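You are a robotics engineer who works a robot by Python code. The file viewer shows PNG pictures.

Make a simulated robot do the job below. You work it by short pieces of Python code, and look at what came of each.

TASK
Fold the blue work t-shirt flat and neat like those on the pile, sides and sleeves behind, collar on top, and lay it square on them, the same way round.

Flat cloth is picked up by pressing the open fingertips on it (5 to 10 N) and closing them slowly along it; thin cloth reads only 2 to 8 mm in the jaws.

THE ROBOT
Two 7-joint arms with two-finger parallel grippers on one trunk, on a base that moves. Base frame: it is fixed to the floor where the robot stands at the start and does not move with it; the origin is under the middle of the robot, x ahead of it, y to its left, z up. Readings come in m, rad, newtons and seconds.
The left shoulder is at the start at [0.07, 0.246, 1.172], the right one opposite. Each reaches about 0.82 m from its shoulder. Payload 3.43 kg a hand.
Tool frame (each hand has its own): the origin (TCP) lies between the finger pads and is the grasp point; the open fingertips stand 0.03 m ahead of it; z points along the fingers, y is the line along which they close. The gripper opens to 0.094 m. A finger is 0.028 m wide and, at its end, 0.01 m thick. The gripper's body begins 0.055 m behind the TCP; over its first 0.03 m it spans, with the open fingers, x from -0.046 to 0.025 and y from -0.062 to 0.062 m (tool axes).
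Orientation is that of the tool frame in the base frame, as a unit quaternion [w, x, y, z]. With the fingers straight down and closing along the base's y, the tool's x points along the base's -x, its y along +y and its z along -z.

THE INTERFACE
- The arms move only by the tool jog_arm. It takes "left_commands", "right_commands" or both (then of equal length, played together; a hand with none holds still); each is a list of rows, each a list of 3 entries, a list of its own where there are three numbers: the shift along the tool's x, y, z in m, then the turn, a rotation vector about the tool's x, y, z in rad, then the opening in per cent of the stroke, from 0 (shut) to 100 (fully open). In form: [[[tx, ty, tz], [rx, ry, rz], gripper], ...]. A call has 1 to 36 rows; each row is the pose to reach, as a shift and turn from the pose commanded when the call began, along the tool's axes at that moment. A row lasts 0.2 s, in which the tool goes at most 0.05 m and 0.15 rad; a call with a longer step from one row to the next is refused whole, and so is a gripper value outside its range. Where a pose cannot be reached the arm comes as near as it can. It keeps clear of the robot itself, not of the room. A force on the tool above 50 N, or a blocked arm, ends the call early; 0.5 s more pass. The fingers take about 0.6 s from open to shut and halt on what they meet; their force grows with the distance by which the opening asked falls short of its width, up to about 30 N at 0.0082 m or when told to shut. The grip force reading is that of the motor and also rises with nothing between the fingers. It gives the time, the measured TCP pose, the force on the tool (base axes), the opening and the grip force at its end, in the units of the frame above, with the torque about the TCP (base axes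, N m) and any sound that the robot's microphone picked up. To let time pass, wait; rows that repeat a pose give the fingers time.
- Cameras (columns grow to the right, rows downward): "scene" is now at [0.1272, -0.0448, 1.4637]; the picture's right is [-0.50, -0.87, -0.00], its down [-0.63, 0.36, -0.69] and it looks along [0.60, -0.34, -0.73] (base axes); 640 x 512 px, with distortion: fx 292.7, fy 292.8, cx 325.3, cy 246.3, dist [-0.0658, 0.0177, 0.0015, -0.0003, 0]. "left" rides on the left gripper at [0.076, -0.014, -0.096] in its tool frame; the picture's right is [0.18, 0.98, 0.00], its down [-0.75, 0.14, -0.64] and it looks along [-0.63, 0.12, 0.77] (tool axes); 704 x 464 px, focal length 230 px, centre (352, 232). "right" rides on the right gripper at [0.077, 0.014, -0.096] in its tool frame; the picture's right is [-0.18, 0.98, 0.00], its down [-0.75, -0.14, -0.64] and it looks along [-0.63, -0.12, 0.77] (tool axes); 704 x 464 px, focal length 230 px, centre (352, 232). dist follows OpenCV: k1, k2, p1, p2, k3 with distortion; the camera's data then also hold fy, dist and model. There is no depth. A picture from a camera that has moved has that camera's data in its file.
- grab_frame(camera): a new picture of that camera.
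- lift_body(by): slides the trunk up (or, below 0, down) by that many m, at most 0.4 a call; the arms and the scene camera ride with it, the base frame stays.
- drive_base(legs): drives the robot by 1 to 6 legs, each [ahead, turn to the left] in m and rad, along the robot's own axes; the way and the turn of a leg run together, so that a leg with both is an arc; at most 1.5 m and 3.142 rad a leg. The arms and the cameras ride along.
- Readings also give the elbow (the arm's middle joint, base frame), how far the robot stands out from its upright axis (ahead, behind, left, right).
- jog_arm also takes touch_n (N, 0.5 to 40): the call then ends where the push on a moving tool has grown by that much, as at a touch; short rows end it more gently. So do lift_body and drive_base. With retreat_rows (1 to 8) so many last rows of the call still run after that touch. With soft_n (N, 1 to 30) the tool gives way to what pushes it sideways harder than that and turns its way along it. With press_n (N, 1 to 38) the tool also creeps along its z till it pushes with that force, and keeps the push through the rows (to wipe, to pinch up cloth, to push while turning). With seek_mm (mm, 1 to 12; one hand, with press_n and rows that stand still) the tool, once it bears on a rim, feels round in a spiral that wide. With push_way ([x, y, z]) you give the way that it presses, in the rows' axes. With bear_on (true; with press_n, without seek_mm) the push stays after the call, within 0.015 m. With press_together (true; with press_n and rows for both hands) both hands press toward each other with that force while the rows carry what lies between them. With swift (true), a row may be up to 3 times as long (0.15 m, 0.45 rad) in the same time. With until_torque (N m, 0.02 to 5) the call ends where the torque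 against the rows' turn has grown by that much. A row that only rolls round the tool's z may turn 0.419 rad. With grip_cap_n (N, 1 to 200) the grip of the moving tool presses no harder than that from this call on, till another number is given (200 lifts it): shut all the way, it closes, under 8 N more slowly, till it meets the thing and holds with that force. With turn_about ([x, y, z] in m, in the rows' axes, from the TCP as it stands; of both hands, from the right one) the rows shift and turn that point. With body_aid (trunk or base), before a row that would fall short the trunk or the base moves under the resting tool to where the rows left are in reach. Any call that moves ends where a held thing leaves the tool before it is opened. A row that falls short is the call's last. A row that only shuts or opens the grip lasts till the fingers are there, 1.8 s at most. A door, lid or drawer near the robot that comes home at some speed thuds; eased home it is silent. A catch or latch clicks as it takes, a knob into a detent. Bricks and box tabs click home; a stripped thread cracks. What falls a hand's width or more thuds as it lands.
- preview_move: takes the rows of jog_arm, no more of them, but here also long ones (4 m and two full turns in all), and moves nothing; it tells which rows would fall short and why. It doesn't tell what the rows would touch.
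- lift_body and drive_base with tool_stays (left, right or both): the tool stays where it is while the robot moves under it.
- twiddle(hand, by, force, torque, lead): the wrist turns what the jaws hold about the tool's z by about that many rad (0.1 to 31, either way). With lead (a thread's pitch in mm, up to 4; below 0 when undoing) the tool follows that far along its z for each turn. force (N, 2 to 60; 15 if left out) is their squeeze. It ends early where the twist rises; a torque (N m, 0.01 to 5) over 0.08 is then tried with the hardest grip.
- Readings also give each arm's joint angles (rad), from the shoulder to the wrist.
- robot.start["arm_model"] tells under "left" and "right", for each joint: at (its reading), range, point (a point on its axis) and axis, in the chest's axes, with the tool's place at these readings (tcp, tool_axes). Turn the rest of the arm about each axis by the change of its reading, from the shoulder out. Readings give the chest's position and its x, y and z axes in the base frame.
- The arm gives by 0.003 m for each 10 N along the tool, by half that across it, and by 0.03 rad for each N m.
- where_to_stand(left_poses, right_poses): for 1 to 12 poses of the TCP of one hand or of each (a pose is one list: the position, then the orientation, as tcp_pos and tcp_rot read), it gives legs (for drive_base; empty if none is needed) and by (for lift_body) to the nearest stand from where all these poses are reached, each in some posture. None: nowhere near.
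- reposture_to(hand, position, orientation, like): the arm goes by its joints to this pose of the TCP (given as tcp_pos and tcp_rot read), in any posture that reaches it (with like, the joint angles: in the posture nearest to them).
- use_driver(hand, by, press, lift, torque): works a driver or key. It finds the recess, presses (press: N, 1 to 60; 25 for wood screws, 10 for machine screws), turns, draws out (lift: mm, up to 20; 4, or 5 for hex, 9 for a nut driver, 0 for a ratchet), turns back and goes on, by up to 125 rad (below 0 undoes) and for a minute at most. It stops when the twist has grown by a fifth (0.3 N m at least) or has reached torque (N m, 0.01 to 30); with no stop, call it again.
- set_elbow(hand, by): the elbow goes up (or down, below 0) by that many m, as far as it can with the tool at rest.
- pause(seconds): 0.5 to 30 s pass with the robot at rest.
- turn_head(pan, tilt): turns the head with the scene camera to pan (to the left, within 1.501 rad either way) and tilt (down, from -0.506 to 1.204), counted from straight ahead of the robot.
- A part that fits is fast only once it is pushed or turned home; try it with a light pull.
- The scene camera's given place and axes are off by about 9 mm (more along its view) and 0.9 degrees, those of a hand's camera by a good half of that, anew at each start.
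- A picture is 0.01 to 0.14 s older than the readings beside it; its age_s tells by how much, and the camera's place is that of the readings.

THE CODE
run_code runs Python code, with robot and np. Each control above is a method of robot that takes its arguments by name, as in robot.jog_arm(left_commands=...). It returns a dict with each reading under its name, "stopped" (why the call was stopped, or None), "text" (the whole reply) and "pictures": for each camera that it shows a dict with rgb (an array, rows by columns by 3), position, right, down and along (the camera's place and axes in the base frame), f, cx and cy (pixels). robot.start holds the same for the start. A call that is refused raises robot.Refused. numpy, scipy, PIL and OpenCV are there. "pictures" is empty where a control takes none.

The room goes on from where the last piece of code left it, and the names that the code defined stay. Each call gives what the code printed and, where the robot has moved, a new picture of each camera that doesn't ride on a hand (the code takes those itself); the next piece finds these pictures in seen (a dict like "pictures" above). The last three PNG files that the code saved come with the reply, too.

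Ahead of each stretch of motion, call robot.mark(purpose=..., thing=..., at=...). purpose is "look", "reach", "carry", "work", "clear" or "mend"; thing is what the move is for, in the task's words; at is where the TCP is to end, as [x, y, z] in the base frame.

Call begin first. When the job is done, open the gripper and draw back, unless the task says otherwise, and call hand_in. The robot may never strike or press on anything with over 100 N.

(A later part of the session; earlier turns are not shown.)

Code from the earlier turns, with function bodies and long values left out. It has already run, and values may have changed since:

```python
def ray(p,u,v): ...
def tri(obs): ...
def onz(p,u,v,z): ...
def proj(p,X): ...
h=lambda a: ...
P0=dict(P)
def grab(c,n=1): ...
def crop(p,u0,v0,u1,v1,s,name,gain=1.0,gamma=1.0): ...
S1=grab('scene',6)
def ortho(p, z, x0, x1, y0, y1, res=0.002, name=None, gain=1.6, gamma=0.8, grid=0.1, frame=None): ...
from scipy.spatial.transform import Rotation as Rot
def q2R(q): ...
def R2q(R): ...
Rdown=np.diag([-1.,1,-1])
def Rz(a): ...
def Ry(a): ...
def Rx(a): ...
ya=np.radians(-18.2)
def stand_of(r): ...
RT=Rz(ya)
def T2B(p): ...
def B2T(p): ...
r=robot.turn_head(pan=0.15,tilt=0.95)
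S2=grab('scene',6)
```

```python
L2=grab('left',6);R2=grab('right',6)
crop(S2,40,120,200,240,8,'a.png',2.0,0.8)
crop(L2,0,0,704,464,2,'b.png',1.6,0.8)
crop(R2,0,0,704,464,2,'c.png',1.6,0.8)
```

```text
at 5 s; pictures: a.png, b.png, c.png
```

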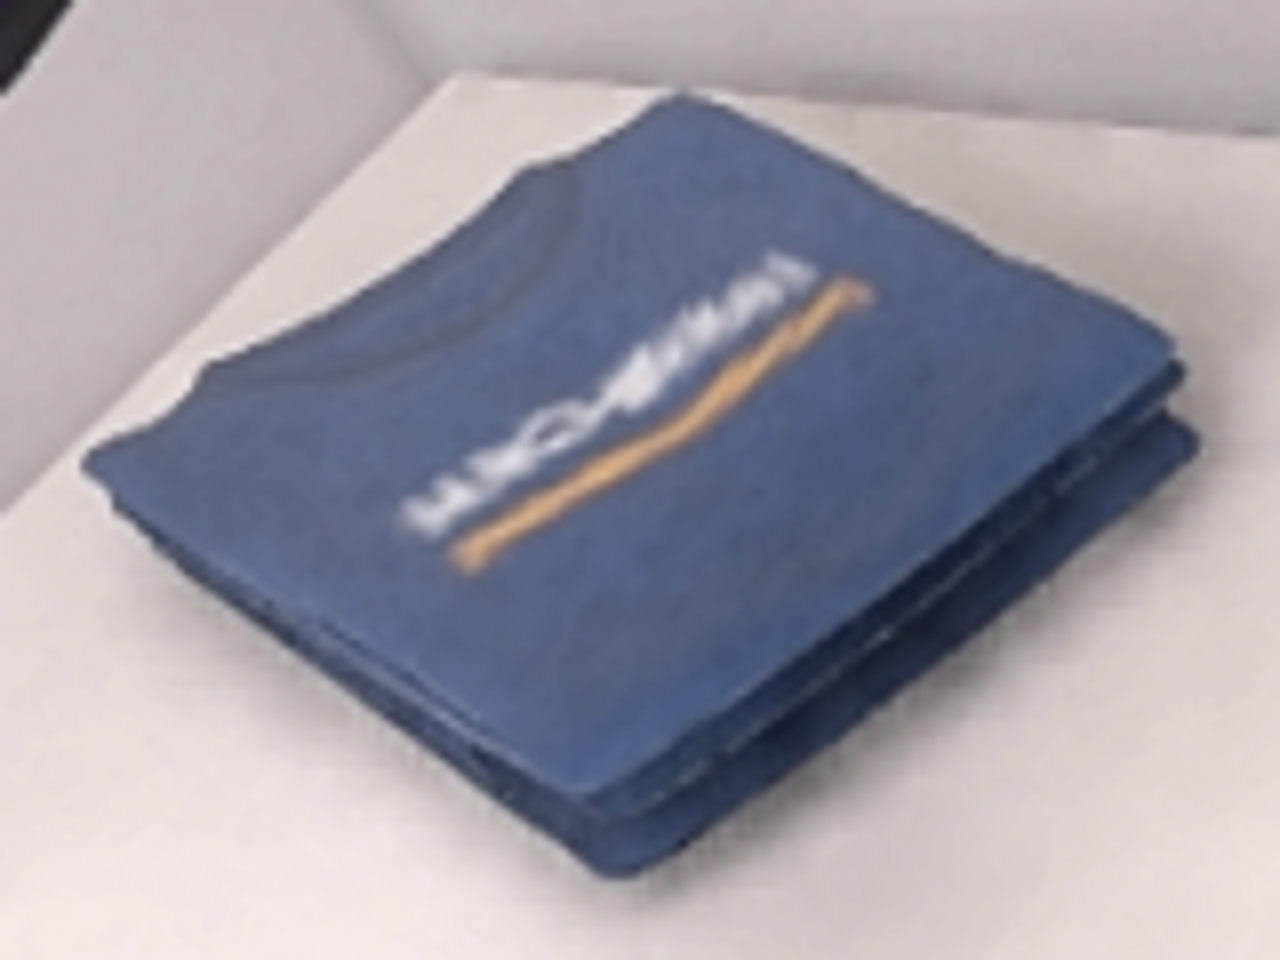

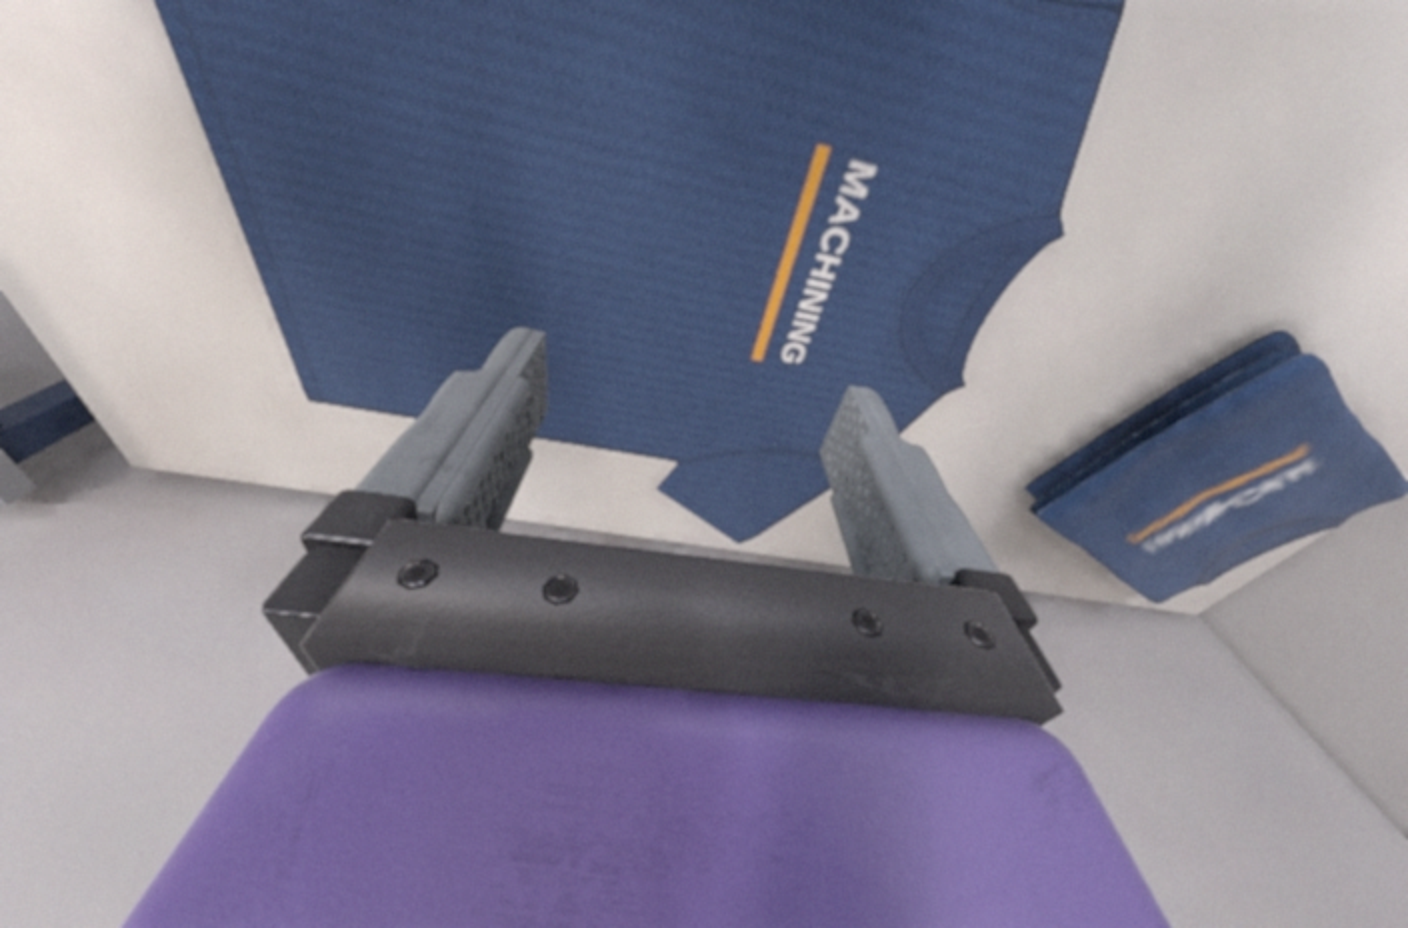

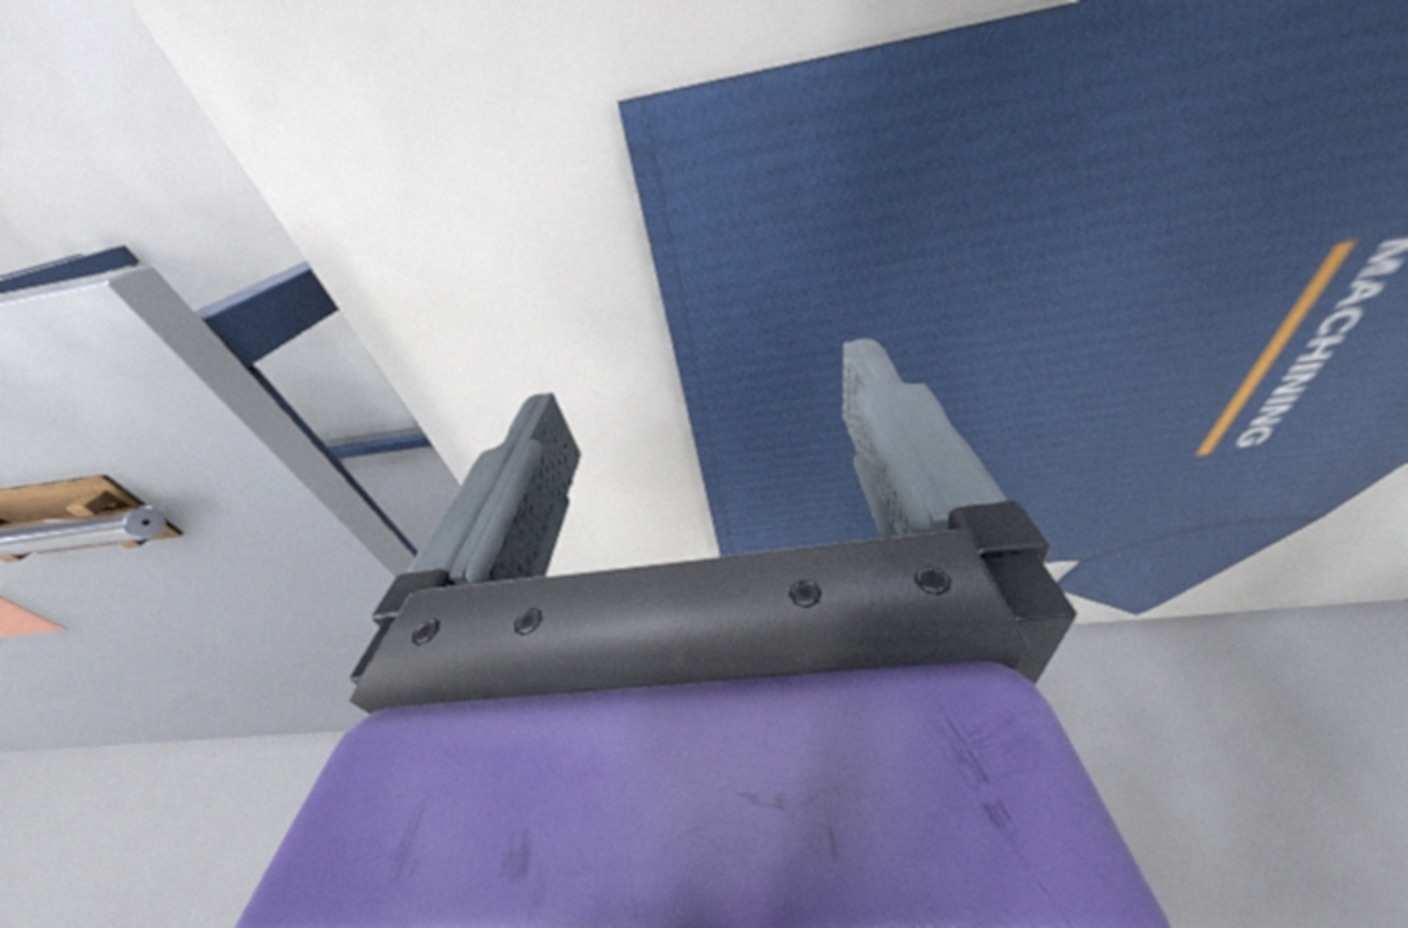

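```python
from scipy.optimize import least_squares
V={'S0':(P0['scene'],'scene',0),'L0':(P0['left'],'left',0),'R0':(P0['right'],'right',0),'S1':(S1,'scene',0),'S2':(S2,'scene',1),'L2':(L2,'left',1),'R2':(R2,'right',1)}
def px(u,v,s=2,o=(0,0)): return ((u+0.5)/s-0.5+o[0],(v+0.5)/s-0.5+o[1])
b5=lambda u,v:px(u,v,5,(280,150)); a9=lambda u,v:px(u,v,9,(190,120)); a8=lambda u,v:px(u,v,8,(40,120))
OB={
'slN_tip':dict(S0=px(346,638),L0=px(709,306),R0=px(1153,424),S1=b5(153,741),S2=px(449,780)),
'slN_low':dict(S0=px(455,566),L0=px(546,311),S1=b5(439,706),S2=px(599,718)),
'pitN':dict(S0=px(444,543),S1=b5(431,636),S2=px(590,673),R2=px(1078,1)),
'hemN':dict(L0=px(11,106),S2=px(979,732),R2=px(618,101)),
'hemF':dict(S0=px(660,323),L0=px(131,508),S1=b5(1178,338),S2=px(931,393),L2=px(308,400)),
'pitF':dict(S0=px(455,344),S1=b5(626,203),S2=px(662,358),L2=px(679,461),R2=px(1078,561)),
'slF_low':dict(S0=px(464,330),S1=b5(661,177),S2=px(677,340),L2=px(657,488)),
'slF_tip':dict(S0=px(403,317),S1=b5(533,97),S2=px(608,299),L2=px(739,543),R2=px(1138,614)),
'neckN':dict(S0=px(261,485),L0=px(704,542),R0=px(1096,620),S1=b5(123,342),S2=px(404,507),L2=px(1064,236)),
'neckF':dict(S2=px(447,417),L2=px(965,385)),
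'barN':dict(S0=px(410,469),S1=b5(426,445),S2=px(574,542),L2=px(824,145),R2=px(1346,241),L0=px(553,476)),
'barF':dict(S0=px(418,396),S1=b5(505,287),S2=px(604,428),L2=px(757,360),R2=px(1203,455)),
'tFL':dict(S1=a9(436,157),S2=a8(455,72),L2=px(1200,614)),
'tFR':dict(S2=px(1069,349),L2=px(132,466)),
'tNR':dict(S0=px(927,552),R0=px(205,269)),
'tNL':dict(L0=px(1178,558),S1=(107,226)),
'pCN':dict(S1=a9(176,343),S2=a8(80,462),R0=px(1368,732)),
'pCF':dict(S1=a9(625,176),S2=a8(683,92),L2=px(1156,602),R0=px(1183,779)),
'pFN':dict(S1=a9(525,598),S2=a8(585,795),L2=px(1312,355)),
'pFF':dict(S2=a8(1175,345),L2=px(1040,520)),
'pbarN':dict(S1=a9(447,440),S2=a8(457,562),L2=px(1308,450)),
'pbarF':dict(S1=a9(770,314),S2=a8(865,287),L2=px(1130,540)),
'pneckN':dict(S1=a9(257,298),S2=a8(207,363),L2=px(1340,524)),
'pneckF':dict(S1=a9(497,211),S2=a8(528,167),L2=px(1208,584)),
'pbotFN':dict(S1=a9(520,682),S2=a8(615,882),L2=px(1285,330)),
'pbotFF':dict(S2=a8(1201,445),L2=px(1027,490)),
}
def corr(p,c6,odo=None):
    q=dict(p);A=np.stack([p['right'],p['down'],p['along']],1).astype(float)
    pos=np.array(p['position'])+A@c6[:3];A=A@Rot.from_rotvec(c6[3:]).as_matrix()
    if odo is not None:
        pos=Rz(odo[2])@pos+np.array([odo[0],odo[1],0]);A=Rz(odo[2])@A
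    q['position']=pos;q['right'],q['down'],q['along']=A.T;return q
names=list(OB);ci={'scene':0,'left':1,'right':2}
X0=np.array([tri([(V[k][0],*uv) for k,uv in OB[n].items()])[0] for n in names])
flat=[n for n in names if n[0]!='p' or n.startswith('pit')]
def res(x):
    C=x[:18].reshape(3,6);odo=x[18:21];z0=x[21];X=x[22:].reshape(-1,3);out=[]
    cams={k:corr(p,C[ci[c]],odo if st==0 else None) for k,(p,c,st) in V.items()}
    for i,n in enumerate(names):
        for k,uv in OB[n].items(): out+=list((proj(cams[k],X[i])-uv)/(0.5 if n in flat else 1.0))
        if n in flat: out.append((X[i,2]-z0-(0 if n[0]=='t' else 0.002))/0.001)
    out+=list(C[0]/np.array([.005,.005,.008,.009,.009,.009]))+list(C[1]/np.array([.003,.003,.004,.005,.005,.005]))+list(C[2]/np.array([.003,.003,.004,.005,.005,.005]))
    out+=list(odo/np.array([.003,.003,.003]))
    return np.array(out)
sol=least_squares(res,np.r_[np.zeros(21),0.8,X0.ravel()],loss='soft_l1')
x=sol.x;CC=x[:18].reshape(3,6);print(CC.round(4),x[18:22].round(4),np.sqrt(np.mean(sol.fun**2)))
PT={n:B2T(X) for n,X in zip(names,x[22:].reshape(-1,3))}
for n in names: print(n,PT[n].round(3))
cov=np.linalg.inv(sol.jac.T@sol.jac);print('sd z',np.sqrt(cov[21,21]))
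```

```text
[[ 0.0028 -0.004   0.0282 -0.0188  0.0065  0.0061]
 [ 0.0022 -0.0021 -0.0004  0.0037  0.006  -0.0009]
 [-0.0005 -0.0003 -0.0046  0.0047 -0.0038 -0.0004]] [-0.0025 -0.0017  0.002   0.7945] 17.124409354544674
slN_tip [0.575 0.286 0.797]
slN_low [0.658 0.15  0.796]
pitN [0.73  0.171 0.758]
hemN [ 0.699 -0.248  0.797]
hemF [ 1.197 -0.257  0.797]
pitF [1.205 0.159 0.796]
slF_low [1.254 0.142 0.797]
slF_tip [1.338 0.273 0.797]
neckN [0.882 0.455 0.795]
neckF [1.036 0.452 0.797]
barN [0.861 0.222 0.798]
barF [1.052 0.221 0.797]
tFL [1.367 1.1   0.795]
tFR [ 1.346 -0.507  0.794]
tNR [ 0.544 -0.492  0.794]
tNL [0.564 1.098 0.794]
pCN [1.046 1.011 0.845]
pCF [1.298 0.905 0.843]
pFN [0.922 0.715 0.844]
pFF [1.164 0.606 0.849]
pbarN [1.013 0.821 0.848]
pbarF [1.176 0.744 0.849]
pneckN [1.112 1.013 0.835]
pneckF [1.254 0.961 0.832]
pbotFN [0.914 0.723 0.803]
pbotFF [1.155 0.608 0.804]
sd z 0.0043824205657303624
at 5 s; pictures: none, as the robot has not moved
```

```python
X0[[names.index(n) for n in flat],2]=0.8
sol=least_squares(res,np.r_[np.zeros(21),0.8,X0.ravel()],x_scale='jac')
def report(x):
    C=x[:18].reshape(3,6);odo=x[18:21];X=x[22:].reshape(-1,3)
    cams={k:corr(p,C[ci[c]],odo if st==0 else None) for k,(p,c,st) in V.items()}
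    print(C.round(4),x[18:22].round(4))
    for i,n in enumerate(names):
        print(n,B2T(X[i]).round(3),{k:(proj(cams[k],X[i])-uv).round(1).tolist() for k,uv in OB[n].items()})
report(sol.x);print(np.sqrt(np.mean(sol.fun**2)))
```

```text
[[ 0.0379  0.0085  0.0293 -0.0115 -0.0147  0.0122]
 [-0.0054 -0.0259 -0.0141 -0.02    0.0037  0.0075]
 [ 0.0249  0.0235 -0.0294  0.0757 -0.0294  0.0316]] [ 0.0097 -0.0324  0.024   0.8219]
slN_tip [0.567 0.251 0.833] {'S0': [-5.2, -3.1], 'L0': [0.1, -0.2], 'R0': [-6.7, -4.5], 'S1': [-4.1, -1.8], 'S2': [-0.9, 1.1]}
slN_low [0.65  0.122 0.822] {'S0': [-2.4, -1.0], 'L0': [-2.4, -0.7], 'S1': [-3.1, 0.7], 'S2': [0.9, -0.3]}
pitN [0.706 0.097 0.783] {'S0': [16.5, 1.6], 'S1': [12.4, 11.7], 'S2': [23.1, 2.7], 'R2': [26.5, 7.3]}
hemN [ 0.68  -0.227  0.836] {'L0': [2.2, -0.6], 'S2': [-8.8, 1.4], 'R2': [-7.4, 2.1]}
hemF [ 1.16  -0.25   0.824] {'S0': [-1.4, 1.0], 'L0': [0.6, -0.8], 'S1': [0.8, 1.1], 'S2': [-1.7, -1.1], 'L2': [-1.8, 0.9]}
pitF [1.169 0.144 0.825] {'S0': [-1.0, 1.2], 'S1': [0.1, -0.0], 'S2': [-2.5, 0.2], 'L2': [-1.8, 0.3], 'R2': [-0.7, 0.2]}
slF_low [1.217 0.125 0.824] {'S0': [-0.1, 1.1], 'S1': [0.6, 0.3], 'S2': [-1.7, -0.6], 'L2': [-1.1, 0.1]}
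slF_tip [1.301 0.25  0.822] {'S0': [0.9, 1.1], 'S1': [1.5, 0.6], 'S2': [-1.2, 0.5], 'L2': [-1.1, -0.7], 'R2': [1.8, 2.3]}
neckN [0.865 0.421 0.819] {'S0': [0.5, -1.2], 'L0': [1.0, -0.1], 'R0': [2.7, 3.5], 'S1': [-0.7, -0.1], 'S2': [0.4, -0.5], 'L2': [-1.9, -2.0]}
neckF [1.011 0.42  0.824] {'S2': [-0.9, 0.4], 'L2': [-0.7, 0.1]}
barN [0.84  0.204 0.845] {'S0': [-6.4, -4.0], 'S1': [-4.0, -5.2], 'S2': [-5.6, -4.3], 'L2': [3.3, -2.2], 'R2': [-12.4, -7.3], 'L0': [1.7, 6.3]}
barF [1.021 0.202 0.832] {'S0': [-2.6, -1.0], 'S1': [-1.8, -1.6], 'S2': [-3.1, -1.9], 'L2': [0.2, 1.0], 'R2': [-5.0, -4.3]}
tFL [1.345 1.068 0.821] {'S1': [1.7, -1.0], 'S2': [-0.1, 0.4], 'L2': [0.9, 0.2]}
tFR [ 1.295 -0.484  0.821] {'S2': [-0.7, -1.1], 'L2': [-0.5, -0.5]}
tNR [ 0.538 -0.49   0.823] {'S0': [0.4, 3.0], 'R0': [-0.3, 1.5]}
tNL [0.55  1.039 0.821] {'L0': [1.2, -0.4], 'S1': [1.4, -1.0]}
pCN [1.111 1.094 0.795] {'S1': [-2.5, 1.2], 'S2': [4.2, -2.5], 'R0': [2.4, -1.2]}
pCF [1.352 0.961 0.803] {'S1': [-1.6, 2.8], 'S2': [-0.8, 2.4], 'L2': [-9.6, -0.7], 'R0': [8.9, 3.9]}
pFN [0.906 0.679 0.863] {'S1': [-0.3, -0.7], 'S2': [-0.0, 0.1], 'L2': [-0.2, -0.3]}
pFF [1.131 0.563 0.878] {'S2': [-0.3, -0.8], 'L2': [-0.2, -0.6]}
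pbarN [0.997 0.788 0.865] {'S1': [-0.1, -0.3], 'S2': [0.3, 0.8], 'L2': [0.1, 0.5]}
pbarF [1.154 0.711 0.87 ] {'S1': [0.5, -0.3], 'S2': [-0.5, 0.7], 'L2': [-0.2, 0.3]}
pneckN [1.101 0.993 0.848] {'S1': [0.4, 0.3], 'S2': [0.0, 1.7], 'L2': [0.2, 1.5]}
pneckF [1.242 0.943 0.847] {'S1': [1.1, -0.2], 'S2': [-1.1, 0.9], 'L2': [-0.3, 0.4]}
pbotFN [0.9   0.689 0.823] {'S1': [-0.8, -0.7], 'S2': [0.6, 0.1], 'L2': [-0.0, -0.1]}
pbotFF [1.125 0.569 0.834] {'S2': [-0.3, -0.7], 'L2': [-0.2, -0.6]}
8.118116584740923
at 5 s; pictures: none, as the robot has not moved
```

```python
del OB['pitN']['R2']
sol=least_squares(res,np.r_[np.zeros(21),0.8,X0.ravel()],x_scale='jac')
sol=least_squares(res,sol.x,x_scale='jac',loss='soft_l1')
report(sol.x);print(np.sqrt(np.mean(sol.fun**2)))
cov=np.linalg.inv(sol.jac.T@sol.jac);print('sd z',np.sqrt(cov[21,21]))
```

```text
[[ 0.0013 -0.0044  0.0278 -0.0189  0.0071  0.0061]
 [ 0.0029 -0.001  -0.      0.0044  0.0062 -0.0009]
 [-0.0004 -0.0018 -0.0039  0.0008 -0.004  -0.0017]] [-2.800e-03 -4.000e-04  1.200e-03  7.935e-01]
slN_tip [0.575 0.288 0.795] {'S0': [-0.2, 0.1], 'L0': [-0.1, -0.3], 'R0': [-0.0, -0.2], 'S1': [0.1, -0.7], 'S2': [-0.0, -0.1]}
slN_low [0.658 0.151 0.795] {'S0': [0.6, 0.1], 'L0': [-0.2, 0.1], 'S1': [-0.3, -0.2], 'S2': [-0.2, 0.0]}
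pitN [0.704 0.169 0.795] {'S0': [-0.4, -0.3], 'S1': [0.0, 0.3], 'S2': [0.1, 0.0]}
hemN [ 0.7   -0.248  0.796] {'L0': [0.0, -0.1], 'S2': [-0.1, -0.0], 'R2': [0.0, 0.1]}
hemF [ 1.198 -0.257  0.796] {'S0': [0.1, -0.6], 'L0': [0.4, 0.3], 'S1': [0.1, 0.3], 'S2': [0.2, 0.1], 'L2': [-0.0, -0.1]}
pitF [1.207 0.161 0.795] {'S0': [-0.3, 0.3], 'S1': [0.5, 0.1], 'S2': [-0.1, 0.5], 'L2': [-1.3, 0.5], 'R2': [0.4, 0.1]}
slF_low [1.255 0.143 0.796] {'S0': [-0.2, 0.2], 'S1': [0.2, 0.3], 'S2': [-0.1, -0.1], 'L2': [-0.1, 0.0]}
slF_tip [1.34  0.274 0.796] {'S0': [-0.9, -0.0], 'S1': [0.2, 0.4], 'S2': [-0.4, 0.3], 'L2': [-0.1, 0.1], 'R2': [-0.2, 0.2]}
neckN [0.882 0.457 0.794] {'S0': [0.1, -0.2], 'L0': [0.9, 0.2], 'R0': [-0.0, 0.4], 'S1': [0.3, -0.1], 'S2': [0.3, -0.4], 'L2': [0.2, -0.4]}
neckF [1.037 0.454 0.796] {'S2': [0.1, 0.6], 'L2': [0.0, 0.3]}
barN [0.862 0.223 0.796] {'S0': [0.4, 0.3], 'S1': [0.1, -0.2], 'S2': [0.0, 0.0], 'L2': [0.1, 0.1], 'R2': [-0.0, 0.0], 'L0': [0.3, -0.2]}
barF [1.053 0.222 0.796] {'S0': [0.2, -0.1], 'S1': [0.0, 0.2], 'S2': [0.3, -0.3], 'L2': [0.2, 0.3], 'R2': [0.0, -0.5]}
tFL [1.368 1.102 0.794] {'S1': [-0.5, 0.2], 'S2': [-0.3, 0.2], 'L2': [-0.7, 0.0]}
tFR [ 1.348 -0.507  0.793] {'S2': [-0.1, -0.3], 'L2': [-0.1, -0.2]}
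tNR [ 0.544 -0.491  0.793] {'S0': [-0.1, -0.0], 'R0': [-0.1, -0.0]}
tNL [0.565 1.101 0.793] {'L0': [0.2, -0.3], 'S1': [0.2, -0.6]}
pCN [1.045 1.011 0.846] {'S1': [-0.2, -0.3], 'S2': [0.2, 0.0], 'R0': [0.1, -0.1]}
pCF [1.297 0.904 0.844] {'S1': [0.9, 0.1], 'S2': [-0.4, 0.5], 'L2': [0.4, 0.7], 'R0': [-0.5, -0.3]}
pFN [0.922 0.718 0.843] {'S1': [0.1, -0.5], 'S2': [-0.6, -0.3], 'L2': [-0.3, -0.5]}
pFF [1.166 0.608 0.847] {'S2': [-0.3, -1.0], 'L2': [-0.2, -0.7]}
pbarN [1.014 0.823 0.847] {'S1': [-0.0, -0.1], 'S2': [-0.0, 0.1], 'L2': [-0.0, 0.0]}
pbarF [1.177 0.746 0.849] {'S1': [0.1, -0.0], 'S2': [-0.1, 0.1], 'L2': [-0.0, 0.1]}
pneckN [1.113 1.015 0.835] {'S1': [0.3, 0.5], 'S2': [-0.0, 0.8], 'L2': [0.1, 1.0]}
pneckF [1.254 0.963 0.832] {'S1': [0.7, 0.1], 'S2': [-0.6, 0.3], 'L2': [-0.1, 0.2]}
pbotFN [0.914 0.725 0.803] {'S1': [-0.3, -0.5], 'S2': [0.1, -0.0], 'L2': [-0.1, -0.2]}
pbotFF [1.157 0.611 0.803] {'S2': [-0.3, -0.7], 'L2': [-0.2, -0.5]}
0.6180534518616937
sd z 0.004319904890826554
at 5 s; pictures: none, as the robot has not moved
```

```python
x=sol.x;CC=x[:18].reshape(3,6);ZT=float(x[21])
PT={n:B2T(X) for n,X in zip(names,x[22:].reshape(-1,3))}
def cam(c,n=4): return corr(grab(c,n),CC[ci[c]])
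def orthoT(p,z,x0,x1,y0,y1,res=0.001,name=None,gain=1.8,gamma=0.8,grid=0.05): return ortho(p,z,x0,x1,y0,y1,res,name,gain,gamma,grid,frame=((0,0),ya))
S1c=corr(S1,CC[0],x[18:21]);S2c=corr(S2,CC[0])
for nm,(u,v) in dict(legL=(193,333),base1=(10,511),base2=(172,335)).items(): print(nm,B2T(onz(S1c,u,v,0)).round(3))
orthoT(S2c,ZT+0.002,0.5,1.42,-0.35,0.6,0.001,'a.png');
from scipy.spatial.transform import Slerp
from scipy.interpolate import PchipInterpolator
ST={'r':r}
def upd(r):
    ST['r']=r;return r
def cur(h):
    r=ST['r'];return B2T(r[h+'_tcp_pos']),RT.T@q2R(r[h+'_tcp_rot'])
def rows_from(h,poses,start=None):
    p0,R0=start if start is not None else cur(h)
    return [[(R0.T@(np.array(p)-p0)).tolist(),Rot.from_matrix(R0.T@R).as_rotvec().tolist(),float(g)] for p,R,g in poses]
def show(r):
    print('t',r['t'],'stopped',r['stopped'])
    for h in('left','right'):
        R=RT.T@q2R(r[h+'_tcp_rot'])
        print(h,'T',B2T(r[h+'_tcp_pos']).round(4),'z',R[:,2].round(2),'x',R[:,0].round(2),'F',B2T(r[h+'_contact_force']).round(1),'w',r[h+'_width'],'g',r[h+'_grip_force'],'q',r[h+'_joint angles'],'el',B2T(r[h+'_elbow']).round(2))
    b=r['robot x, y, heading'];print('base T',B2T([b[0],b[1],0])[:2].round(3),round(np.degrees(b[2]-ya),1),'chest z',r['chest position'][2])
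def RL(t): return Ry(-t)@Rz(-np.pi/2)@Rdown
def RR(t): return Ry(-t)@Rz(np.pi/2)@Rdown
def tcp(F,R): return np.array(F,float)-0.03*R[:,2]
keys=[(0.825,0.0,0.0,0),(0.85,0.0,0.25,0.3),(0.72,0.1,0.53,0.8),(0.98,0.15,0.24,0.8),(0.74,0.15,0.02,0.8)]
Ls=[(tcp([X,0.39+dy,ZT+z],RL(t)),RL(t),50) for X,dy,z,t in keys]
Rs=[(tcp([X,-0.215+dy,ZT+z],RR(t)),RR(t),50) for X,dy,z,t in keys]
show(r)
pv=robot.preview_move(left_commands=rows_from('left',Ls),right_commands=rows_from('right',Rs));print(pv['text'])
```

```text
legL [0.606 1.054 0.   ]
base1 [-0.271  1.184  0.   ]
base2 [0.548 1.154 0.   ]
t 5.4 stopped None
left T [0.9199 0.1338 1.1418] z [ 0.  0. -1.] x [-1.   -0.01  0.  ] F [ 0.   0.  -0.2] w 0.094 g 0.1 q [2.545, -0.091, 0.426, 1.265, 0.281, -1.543, 0.906] el [0.62 0.27 1.39]
right T [ 0.7803 -0.2086  1.0413] z [-0.  0. -1.] x [-1.   -0.01  0.  ] F [ 0.5  0.4 -0.1] w 0.094 g 0.0 q [2.66, 1.059, 0.557, 2.168, -0.709, -1.597, 1.283] el [ 0.54 -0.43  1.3 ]
base T [0.366 0.06 ] 0.4 chest z 1.1717
every row is in reach
at 5 s; pictures: scene, a.png
```

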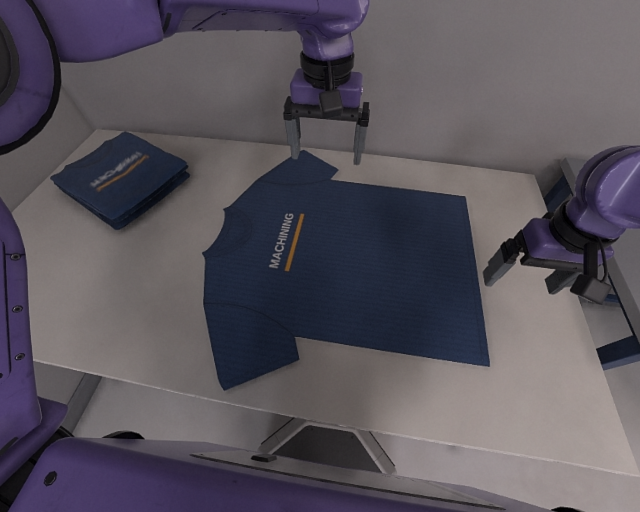

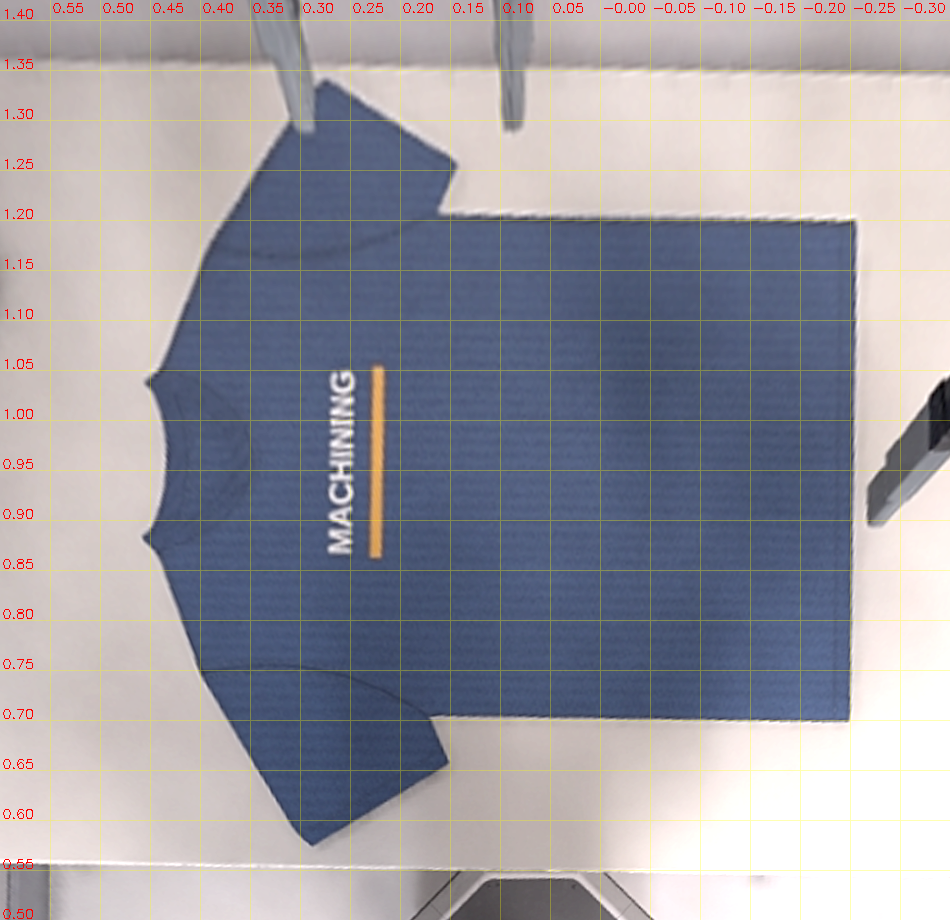

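```python
def ease(n):
    t=np.arange(1,n+1)/n;return t*t*(3-2*t)
def trap(n,f=0.25):
    t=(np.arange(n)+0.5)/n;v=np.minimum(1,np.minimum(t,1-t)/f);return np.cumsum(v)/v.sum()
def bez(ps,s):
    ps=[np.array(p,float) for p in ps]
    while len(ps)>1: ps=[a*(1-s)+b*s for a,b in zip(ps[:-1],ps[1:])]
    return ps[0]
def slerp(R0,R1,s): return R0@Rot.from_rotvec(s*Rot.from_matrix(R0.T@R1).as_rotvec()).as_matrix()
def chk(rows):
    p=np.zeros(3);R=np.eye(3);mp=mr=0
    for a,b,g in rows:
        Rn=Rot.from_rotvec(b).as_matrix();mp=max(mp,np.linalg.norm(np.array(a)-p));mr=max(mr,Rot.from_matrix(R.T@Rn).magnitude());p=np.array(a);R=Rn
    return round(mp,4),round(mr,3)
CMD={}
def go(L=None,R=None,dry=False,use_cmd=True,**kw):
    a={}
    for h,ps in(('left',L),('right',R)):
        if ps is not None: a[h+'_commands']=rows_from(h,ps,CMD.get(h) if use_cmd else None)
    print('steps',{k:chk(v) for k,v in a.items()})
    pv=robot.preview_move(**a)['text']
    if dry or 'every row is in reach' not in pv:
        print('PREVIEW',pv);return None
    r=upd(robot.jog_arm(**a,**kw))
    for h,ps in(('left',L),('right',R)):
        if ps is not None:
            if r['stopped'] is None and 'press_n' not in kw: CMD[h]=(np.array(ps[-1][0]),ps[-1][1])
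            else: CMD.pop(h,None)
    show(r);return r
def mark(purpose,thing,pT): robot.mark(purpose=purpose,thing=thing,at=[float(v) for v in T2B(pT)])
gL=np.array([0.8235,0.392,ZT+0.03+0.014]);gR=np.array([0.8145,-0.221,ZT+0.03+0.014])
n=16;L=[];Rr=[]
for s in trap(n):
    for h,g,Rt,lst in(('left',gL,RL(0),L),('right',gR,RR(0),Rr)):
        p0,R0=cur(h)
        lst.append((bez([p0,g+[0,0,0.12],g],s),slerp(R0,Rt,s),100-30*s))
mark('reach','blue work t-shirt',gL)
r=go(L,Rr)
Lc=cam('left');Rc=cam('right')
crop(Lc,0,0,704,464,2,'b.png',1.6,0.8);crop(Rc,0,0,704,464,2,'c.png',1.6,0.8)
```

```text
steps {'left_commands': (np.float64(0.0462), 0.132), 'right_commands': (np.float64(0.0188), 0.13)}
t 9.0 stopped None
left T [0.824  0.3921 0.8372] z [ 0.  0. -1.] x [0. 1. 0.] F [-0.3  0.   0.1] w 0.0667 g 0.0 q [2.222, 0.682, 0.218, 1.855, -0.934, -0.75, -0.791] el [0.63 0.49 1.29]
right T [ 0.8147 -0.2207  0.8375] z [-0. -0. -1.] x [ 0. -1.  0.] F [0.5 0.8 0. ] w 0.067 g 0.0 q [1.923, 0.997, 0.723, 1.937, -1.26, -1.169, -0.382] el [ 0.61 -0.42  1.21]
base T [0.366 0.06 ] 0.4 chest z 1.1713
at 9 s; pictures: scene, b.png, c.png
```

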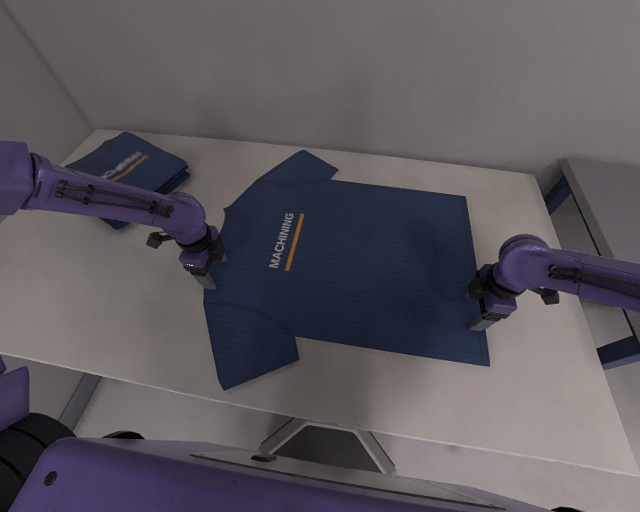

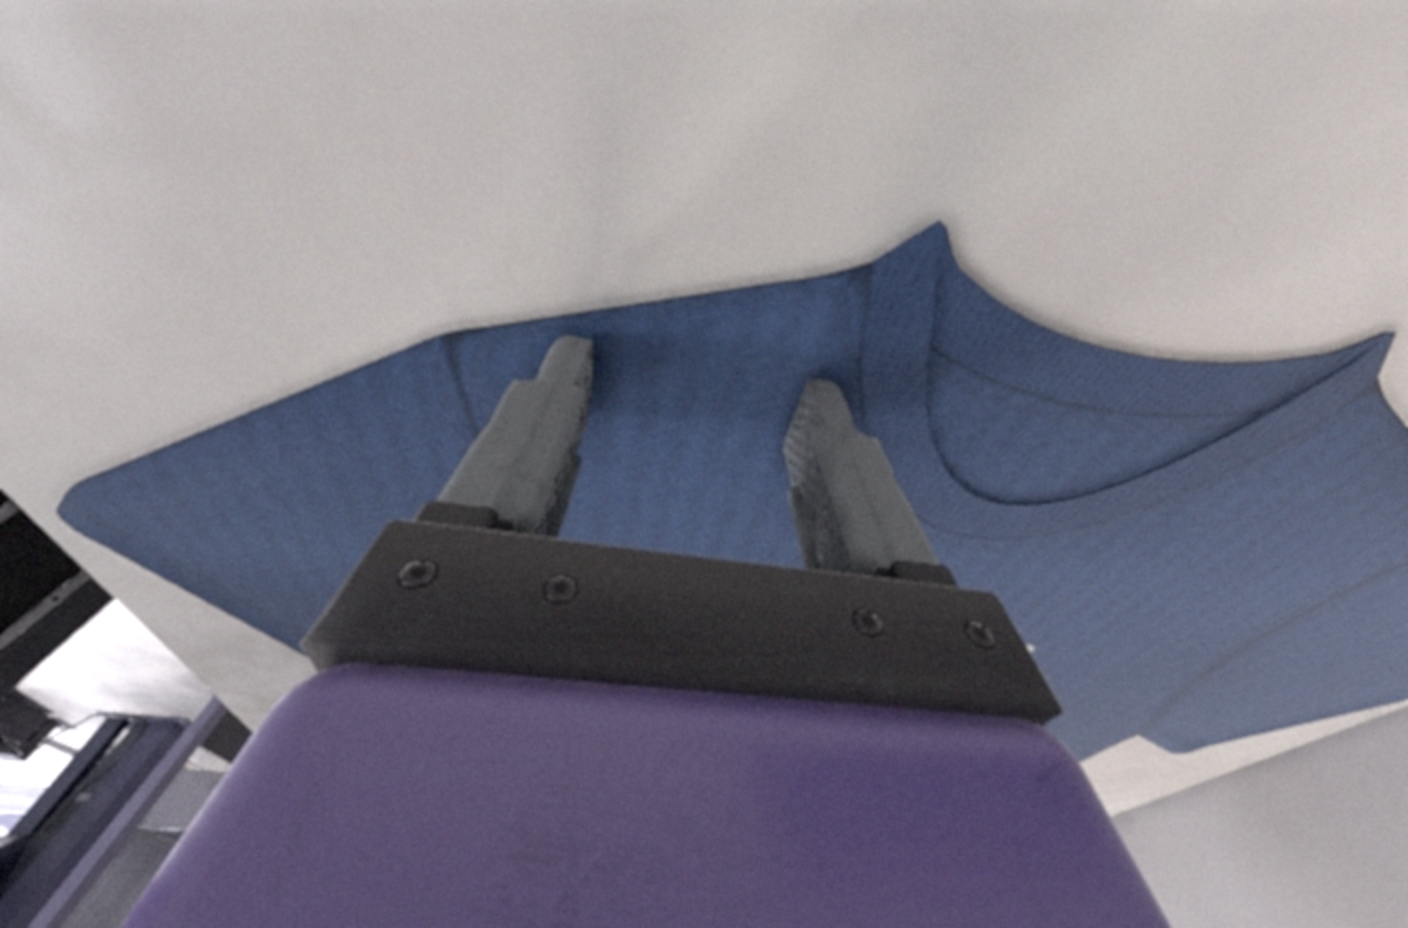

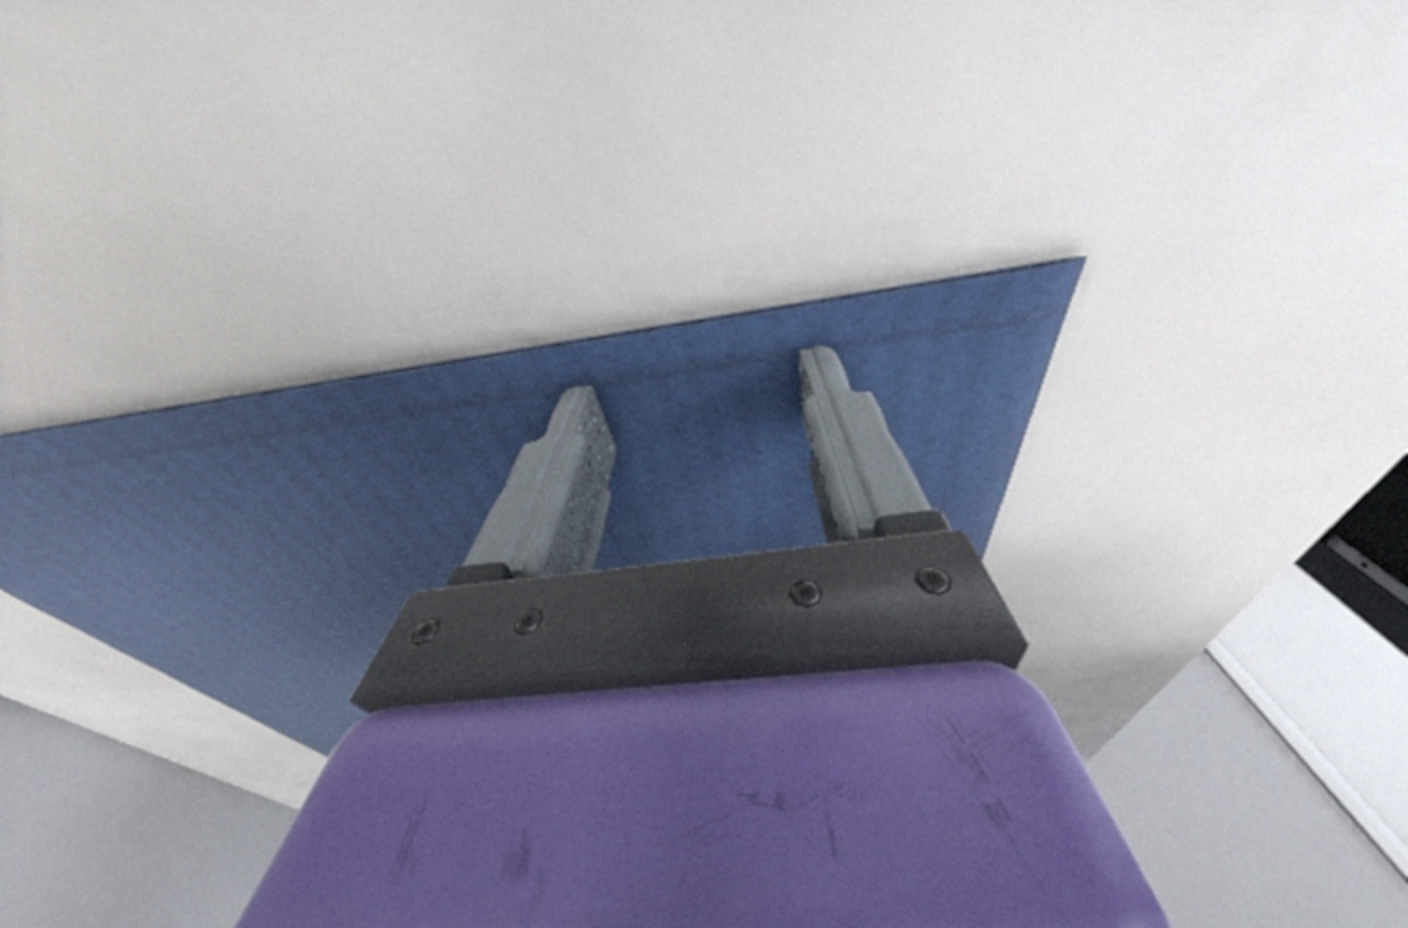

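```python
print(B2T(onz(Lc,*px(942,220),ZT+0.003)).round(3),PT['neckN'].round(3),B2T(onz(Rc,*px(1086,257),ZT+0.003)).round(3),PT['hemN'].round(3))
mark('work','blue work t-shirt',gL-[0,0,0.012])
def still(h,gs,dz=0):
    p,R=CMD.get(h) or cur(h);return [(p+[0,0,dz],R,g) for g in gs]
r=go(still('left',[70]*8),still('right',[70]*8),press_n=8)
print(r['text'])
```

```text
[0.882 0.454 0.797] [0.882 0.457 0.794] [ 0.7   -0.244  0.797] [ 0.7   -0.248  0.796]
steps {'left_commands': (0, 0), 'right_commands': (0, 0)}
t 11.0 stopped None
left T [0.824  0.392  0.8324] z [ 0. -0. -1.] x [ 0.  1. -0.] F [-0.5  0.3  7.4] w 0.064 g 0.4 q [2.204, 0.679, 0.22, 1.847, -0.944, -0.731, -0.794] el [0.64 0.49 1.28]
right T [ 0.8143 -0.2206  0.8324] z [ 0.  0. -1.] x [-0. -1. -0.] F [0.  1.2 7.1] w 0.0641 g 0.7 q [1.909, 0.99, 0.719, 1.93, -1.276, -1.147, -0.384] el [ 0.61 -0.41  1.21]
base T [0.366 0.06 ] 0.4 chest z 1.1713
t: 11.0
left_tcp_pos: [0.9052, 0.115, 0.8324]
left_tcp_rot: [0.003, 0.81, 0.586, 0.0]
left_contact_force: [-0.4, 0.4, 7.4]
left_mean force: [-0.28, 0.12, 5.59]
left_torque: [0.03, 0.01, 0.0]
left_width: 0.064
left_grip_force: 0.4
left_joint angles: [2.204, 0.679, 0.22, 1.847, -0.944, -0.731, -0.794]
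left_elbow: [0.756, 0.263, 1.284]
right_tcp_pos: [0.7047, -0.4639, 0.8324]
right_tcp_rot: [0.002, -0.586, 0.81, -0.001]
right_contact_force: [0.4, 1.1, 7.1]
right_mean force: [0.68, 0.03, 5.47]
right_torque: [0.02, 0.13, 0.0]
right_width: 0.0641
right_grip_force: 0.7
right_joint angles: [1.909, 0.99, 0.719, 1.93, -1.276, -1.147, -0.384]
right_elbow: [0.454, -0.586, 1.209]
left joints allow a turn about the tool's z of: [2.443, -5.411]
right joints allow a turn about the tool's z of: [5.236, -2.618]
trunk travel left (down, up): [-0.752, 0.088]
robot x, y, heading: [0.3668, -0.0575, -0.311]
stands out: [0.52, 0.27, 0.5, 0.56]
chest position: [0.3666, -0.0564, 1.1713]
chest axes: [[0.9526, -0.3042, 0.0013], [0.3042, 0.9526, -0.0002], [-0.0011, 0.0005, 1.0]]
head pan, tilt: [0.15, 0.949]
at 11 s; pictures: scene
```

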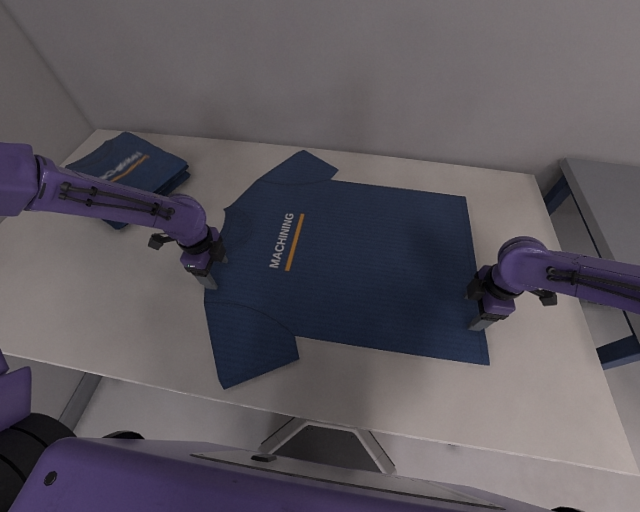

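```python
gs=list(np.linspace(62,0,10))+[0]
r=go(still('left',gs),still('right',gs),press_n=8)
Lc=cam('left');Rc=cam('right');Sc=cam('scene')
crop(Lc,150,50,560,330,3,'b.png',1.8,0.8);crop(Rc,150,50,560,330,3,'c.png',1.8,0.8);crop(Sc,170,130,540,410,3,'a.png',2,0.8)
```

```text
steps {'left_commands': (0, 0), 'right_commands': (0, 0)}
t 20.0 stopped None
left T [0.8237 0.3917 0.8324] z [ 0.01  0.   -1.  ] x [0. 1. 0.] F [-0.2  0.7  8.9] w 0.0075 g 6.3 q [2.204, 0.667, 0.215, 1.847, -0.944, -0.728, -0.792] el [0.64 0.48 1.28]
right T [ 0.8141 -0.2207  0.8325] z [ 0.01  0.   -1.  ] x [ 0. -1. -0.] F [0.8 1.2 8.2] w 0.0081 g 5.6 q [1.915, 0.99, 0.714, 1.932, -1.278, -1.14, -0.389] el [ 0.61 -0.42  1.21]
base T [0.366 0.06 ] 0.4 chest z 1.1713
at 20 s; pictures: scene, b.png, c.png, a.png
```

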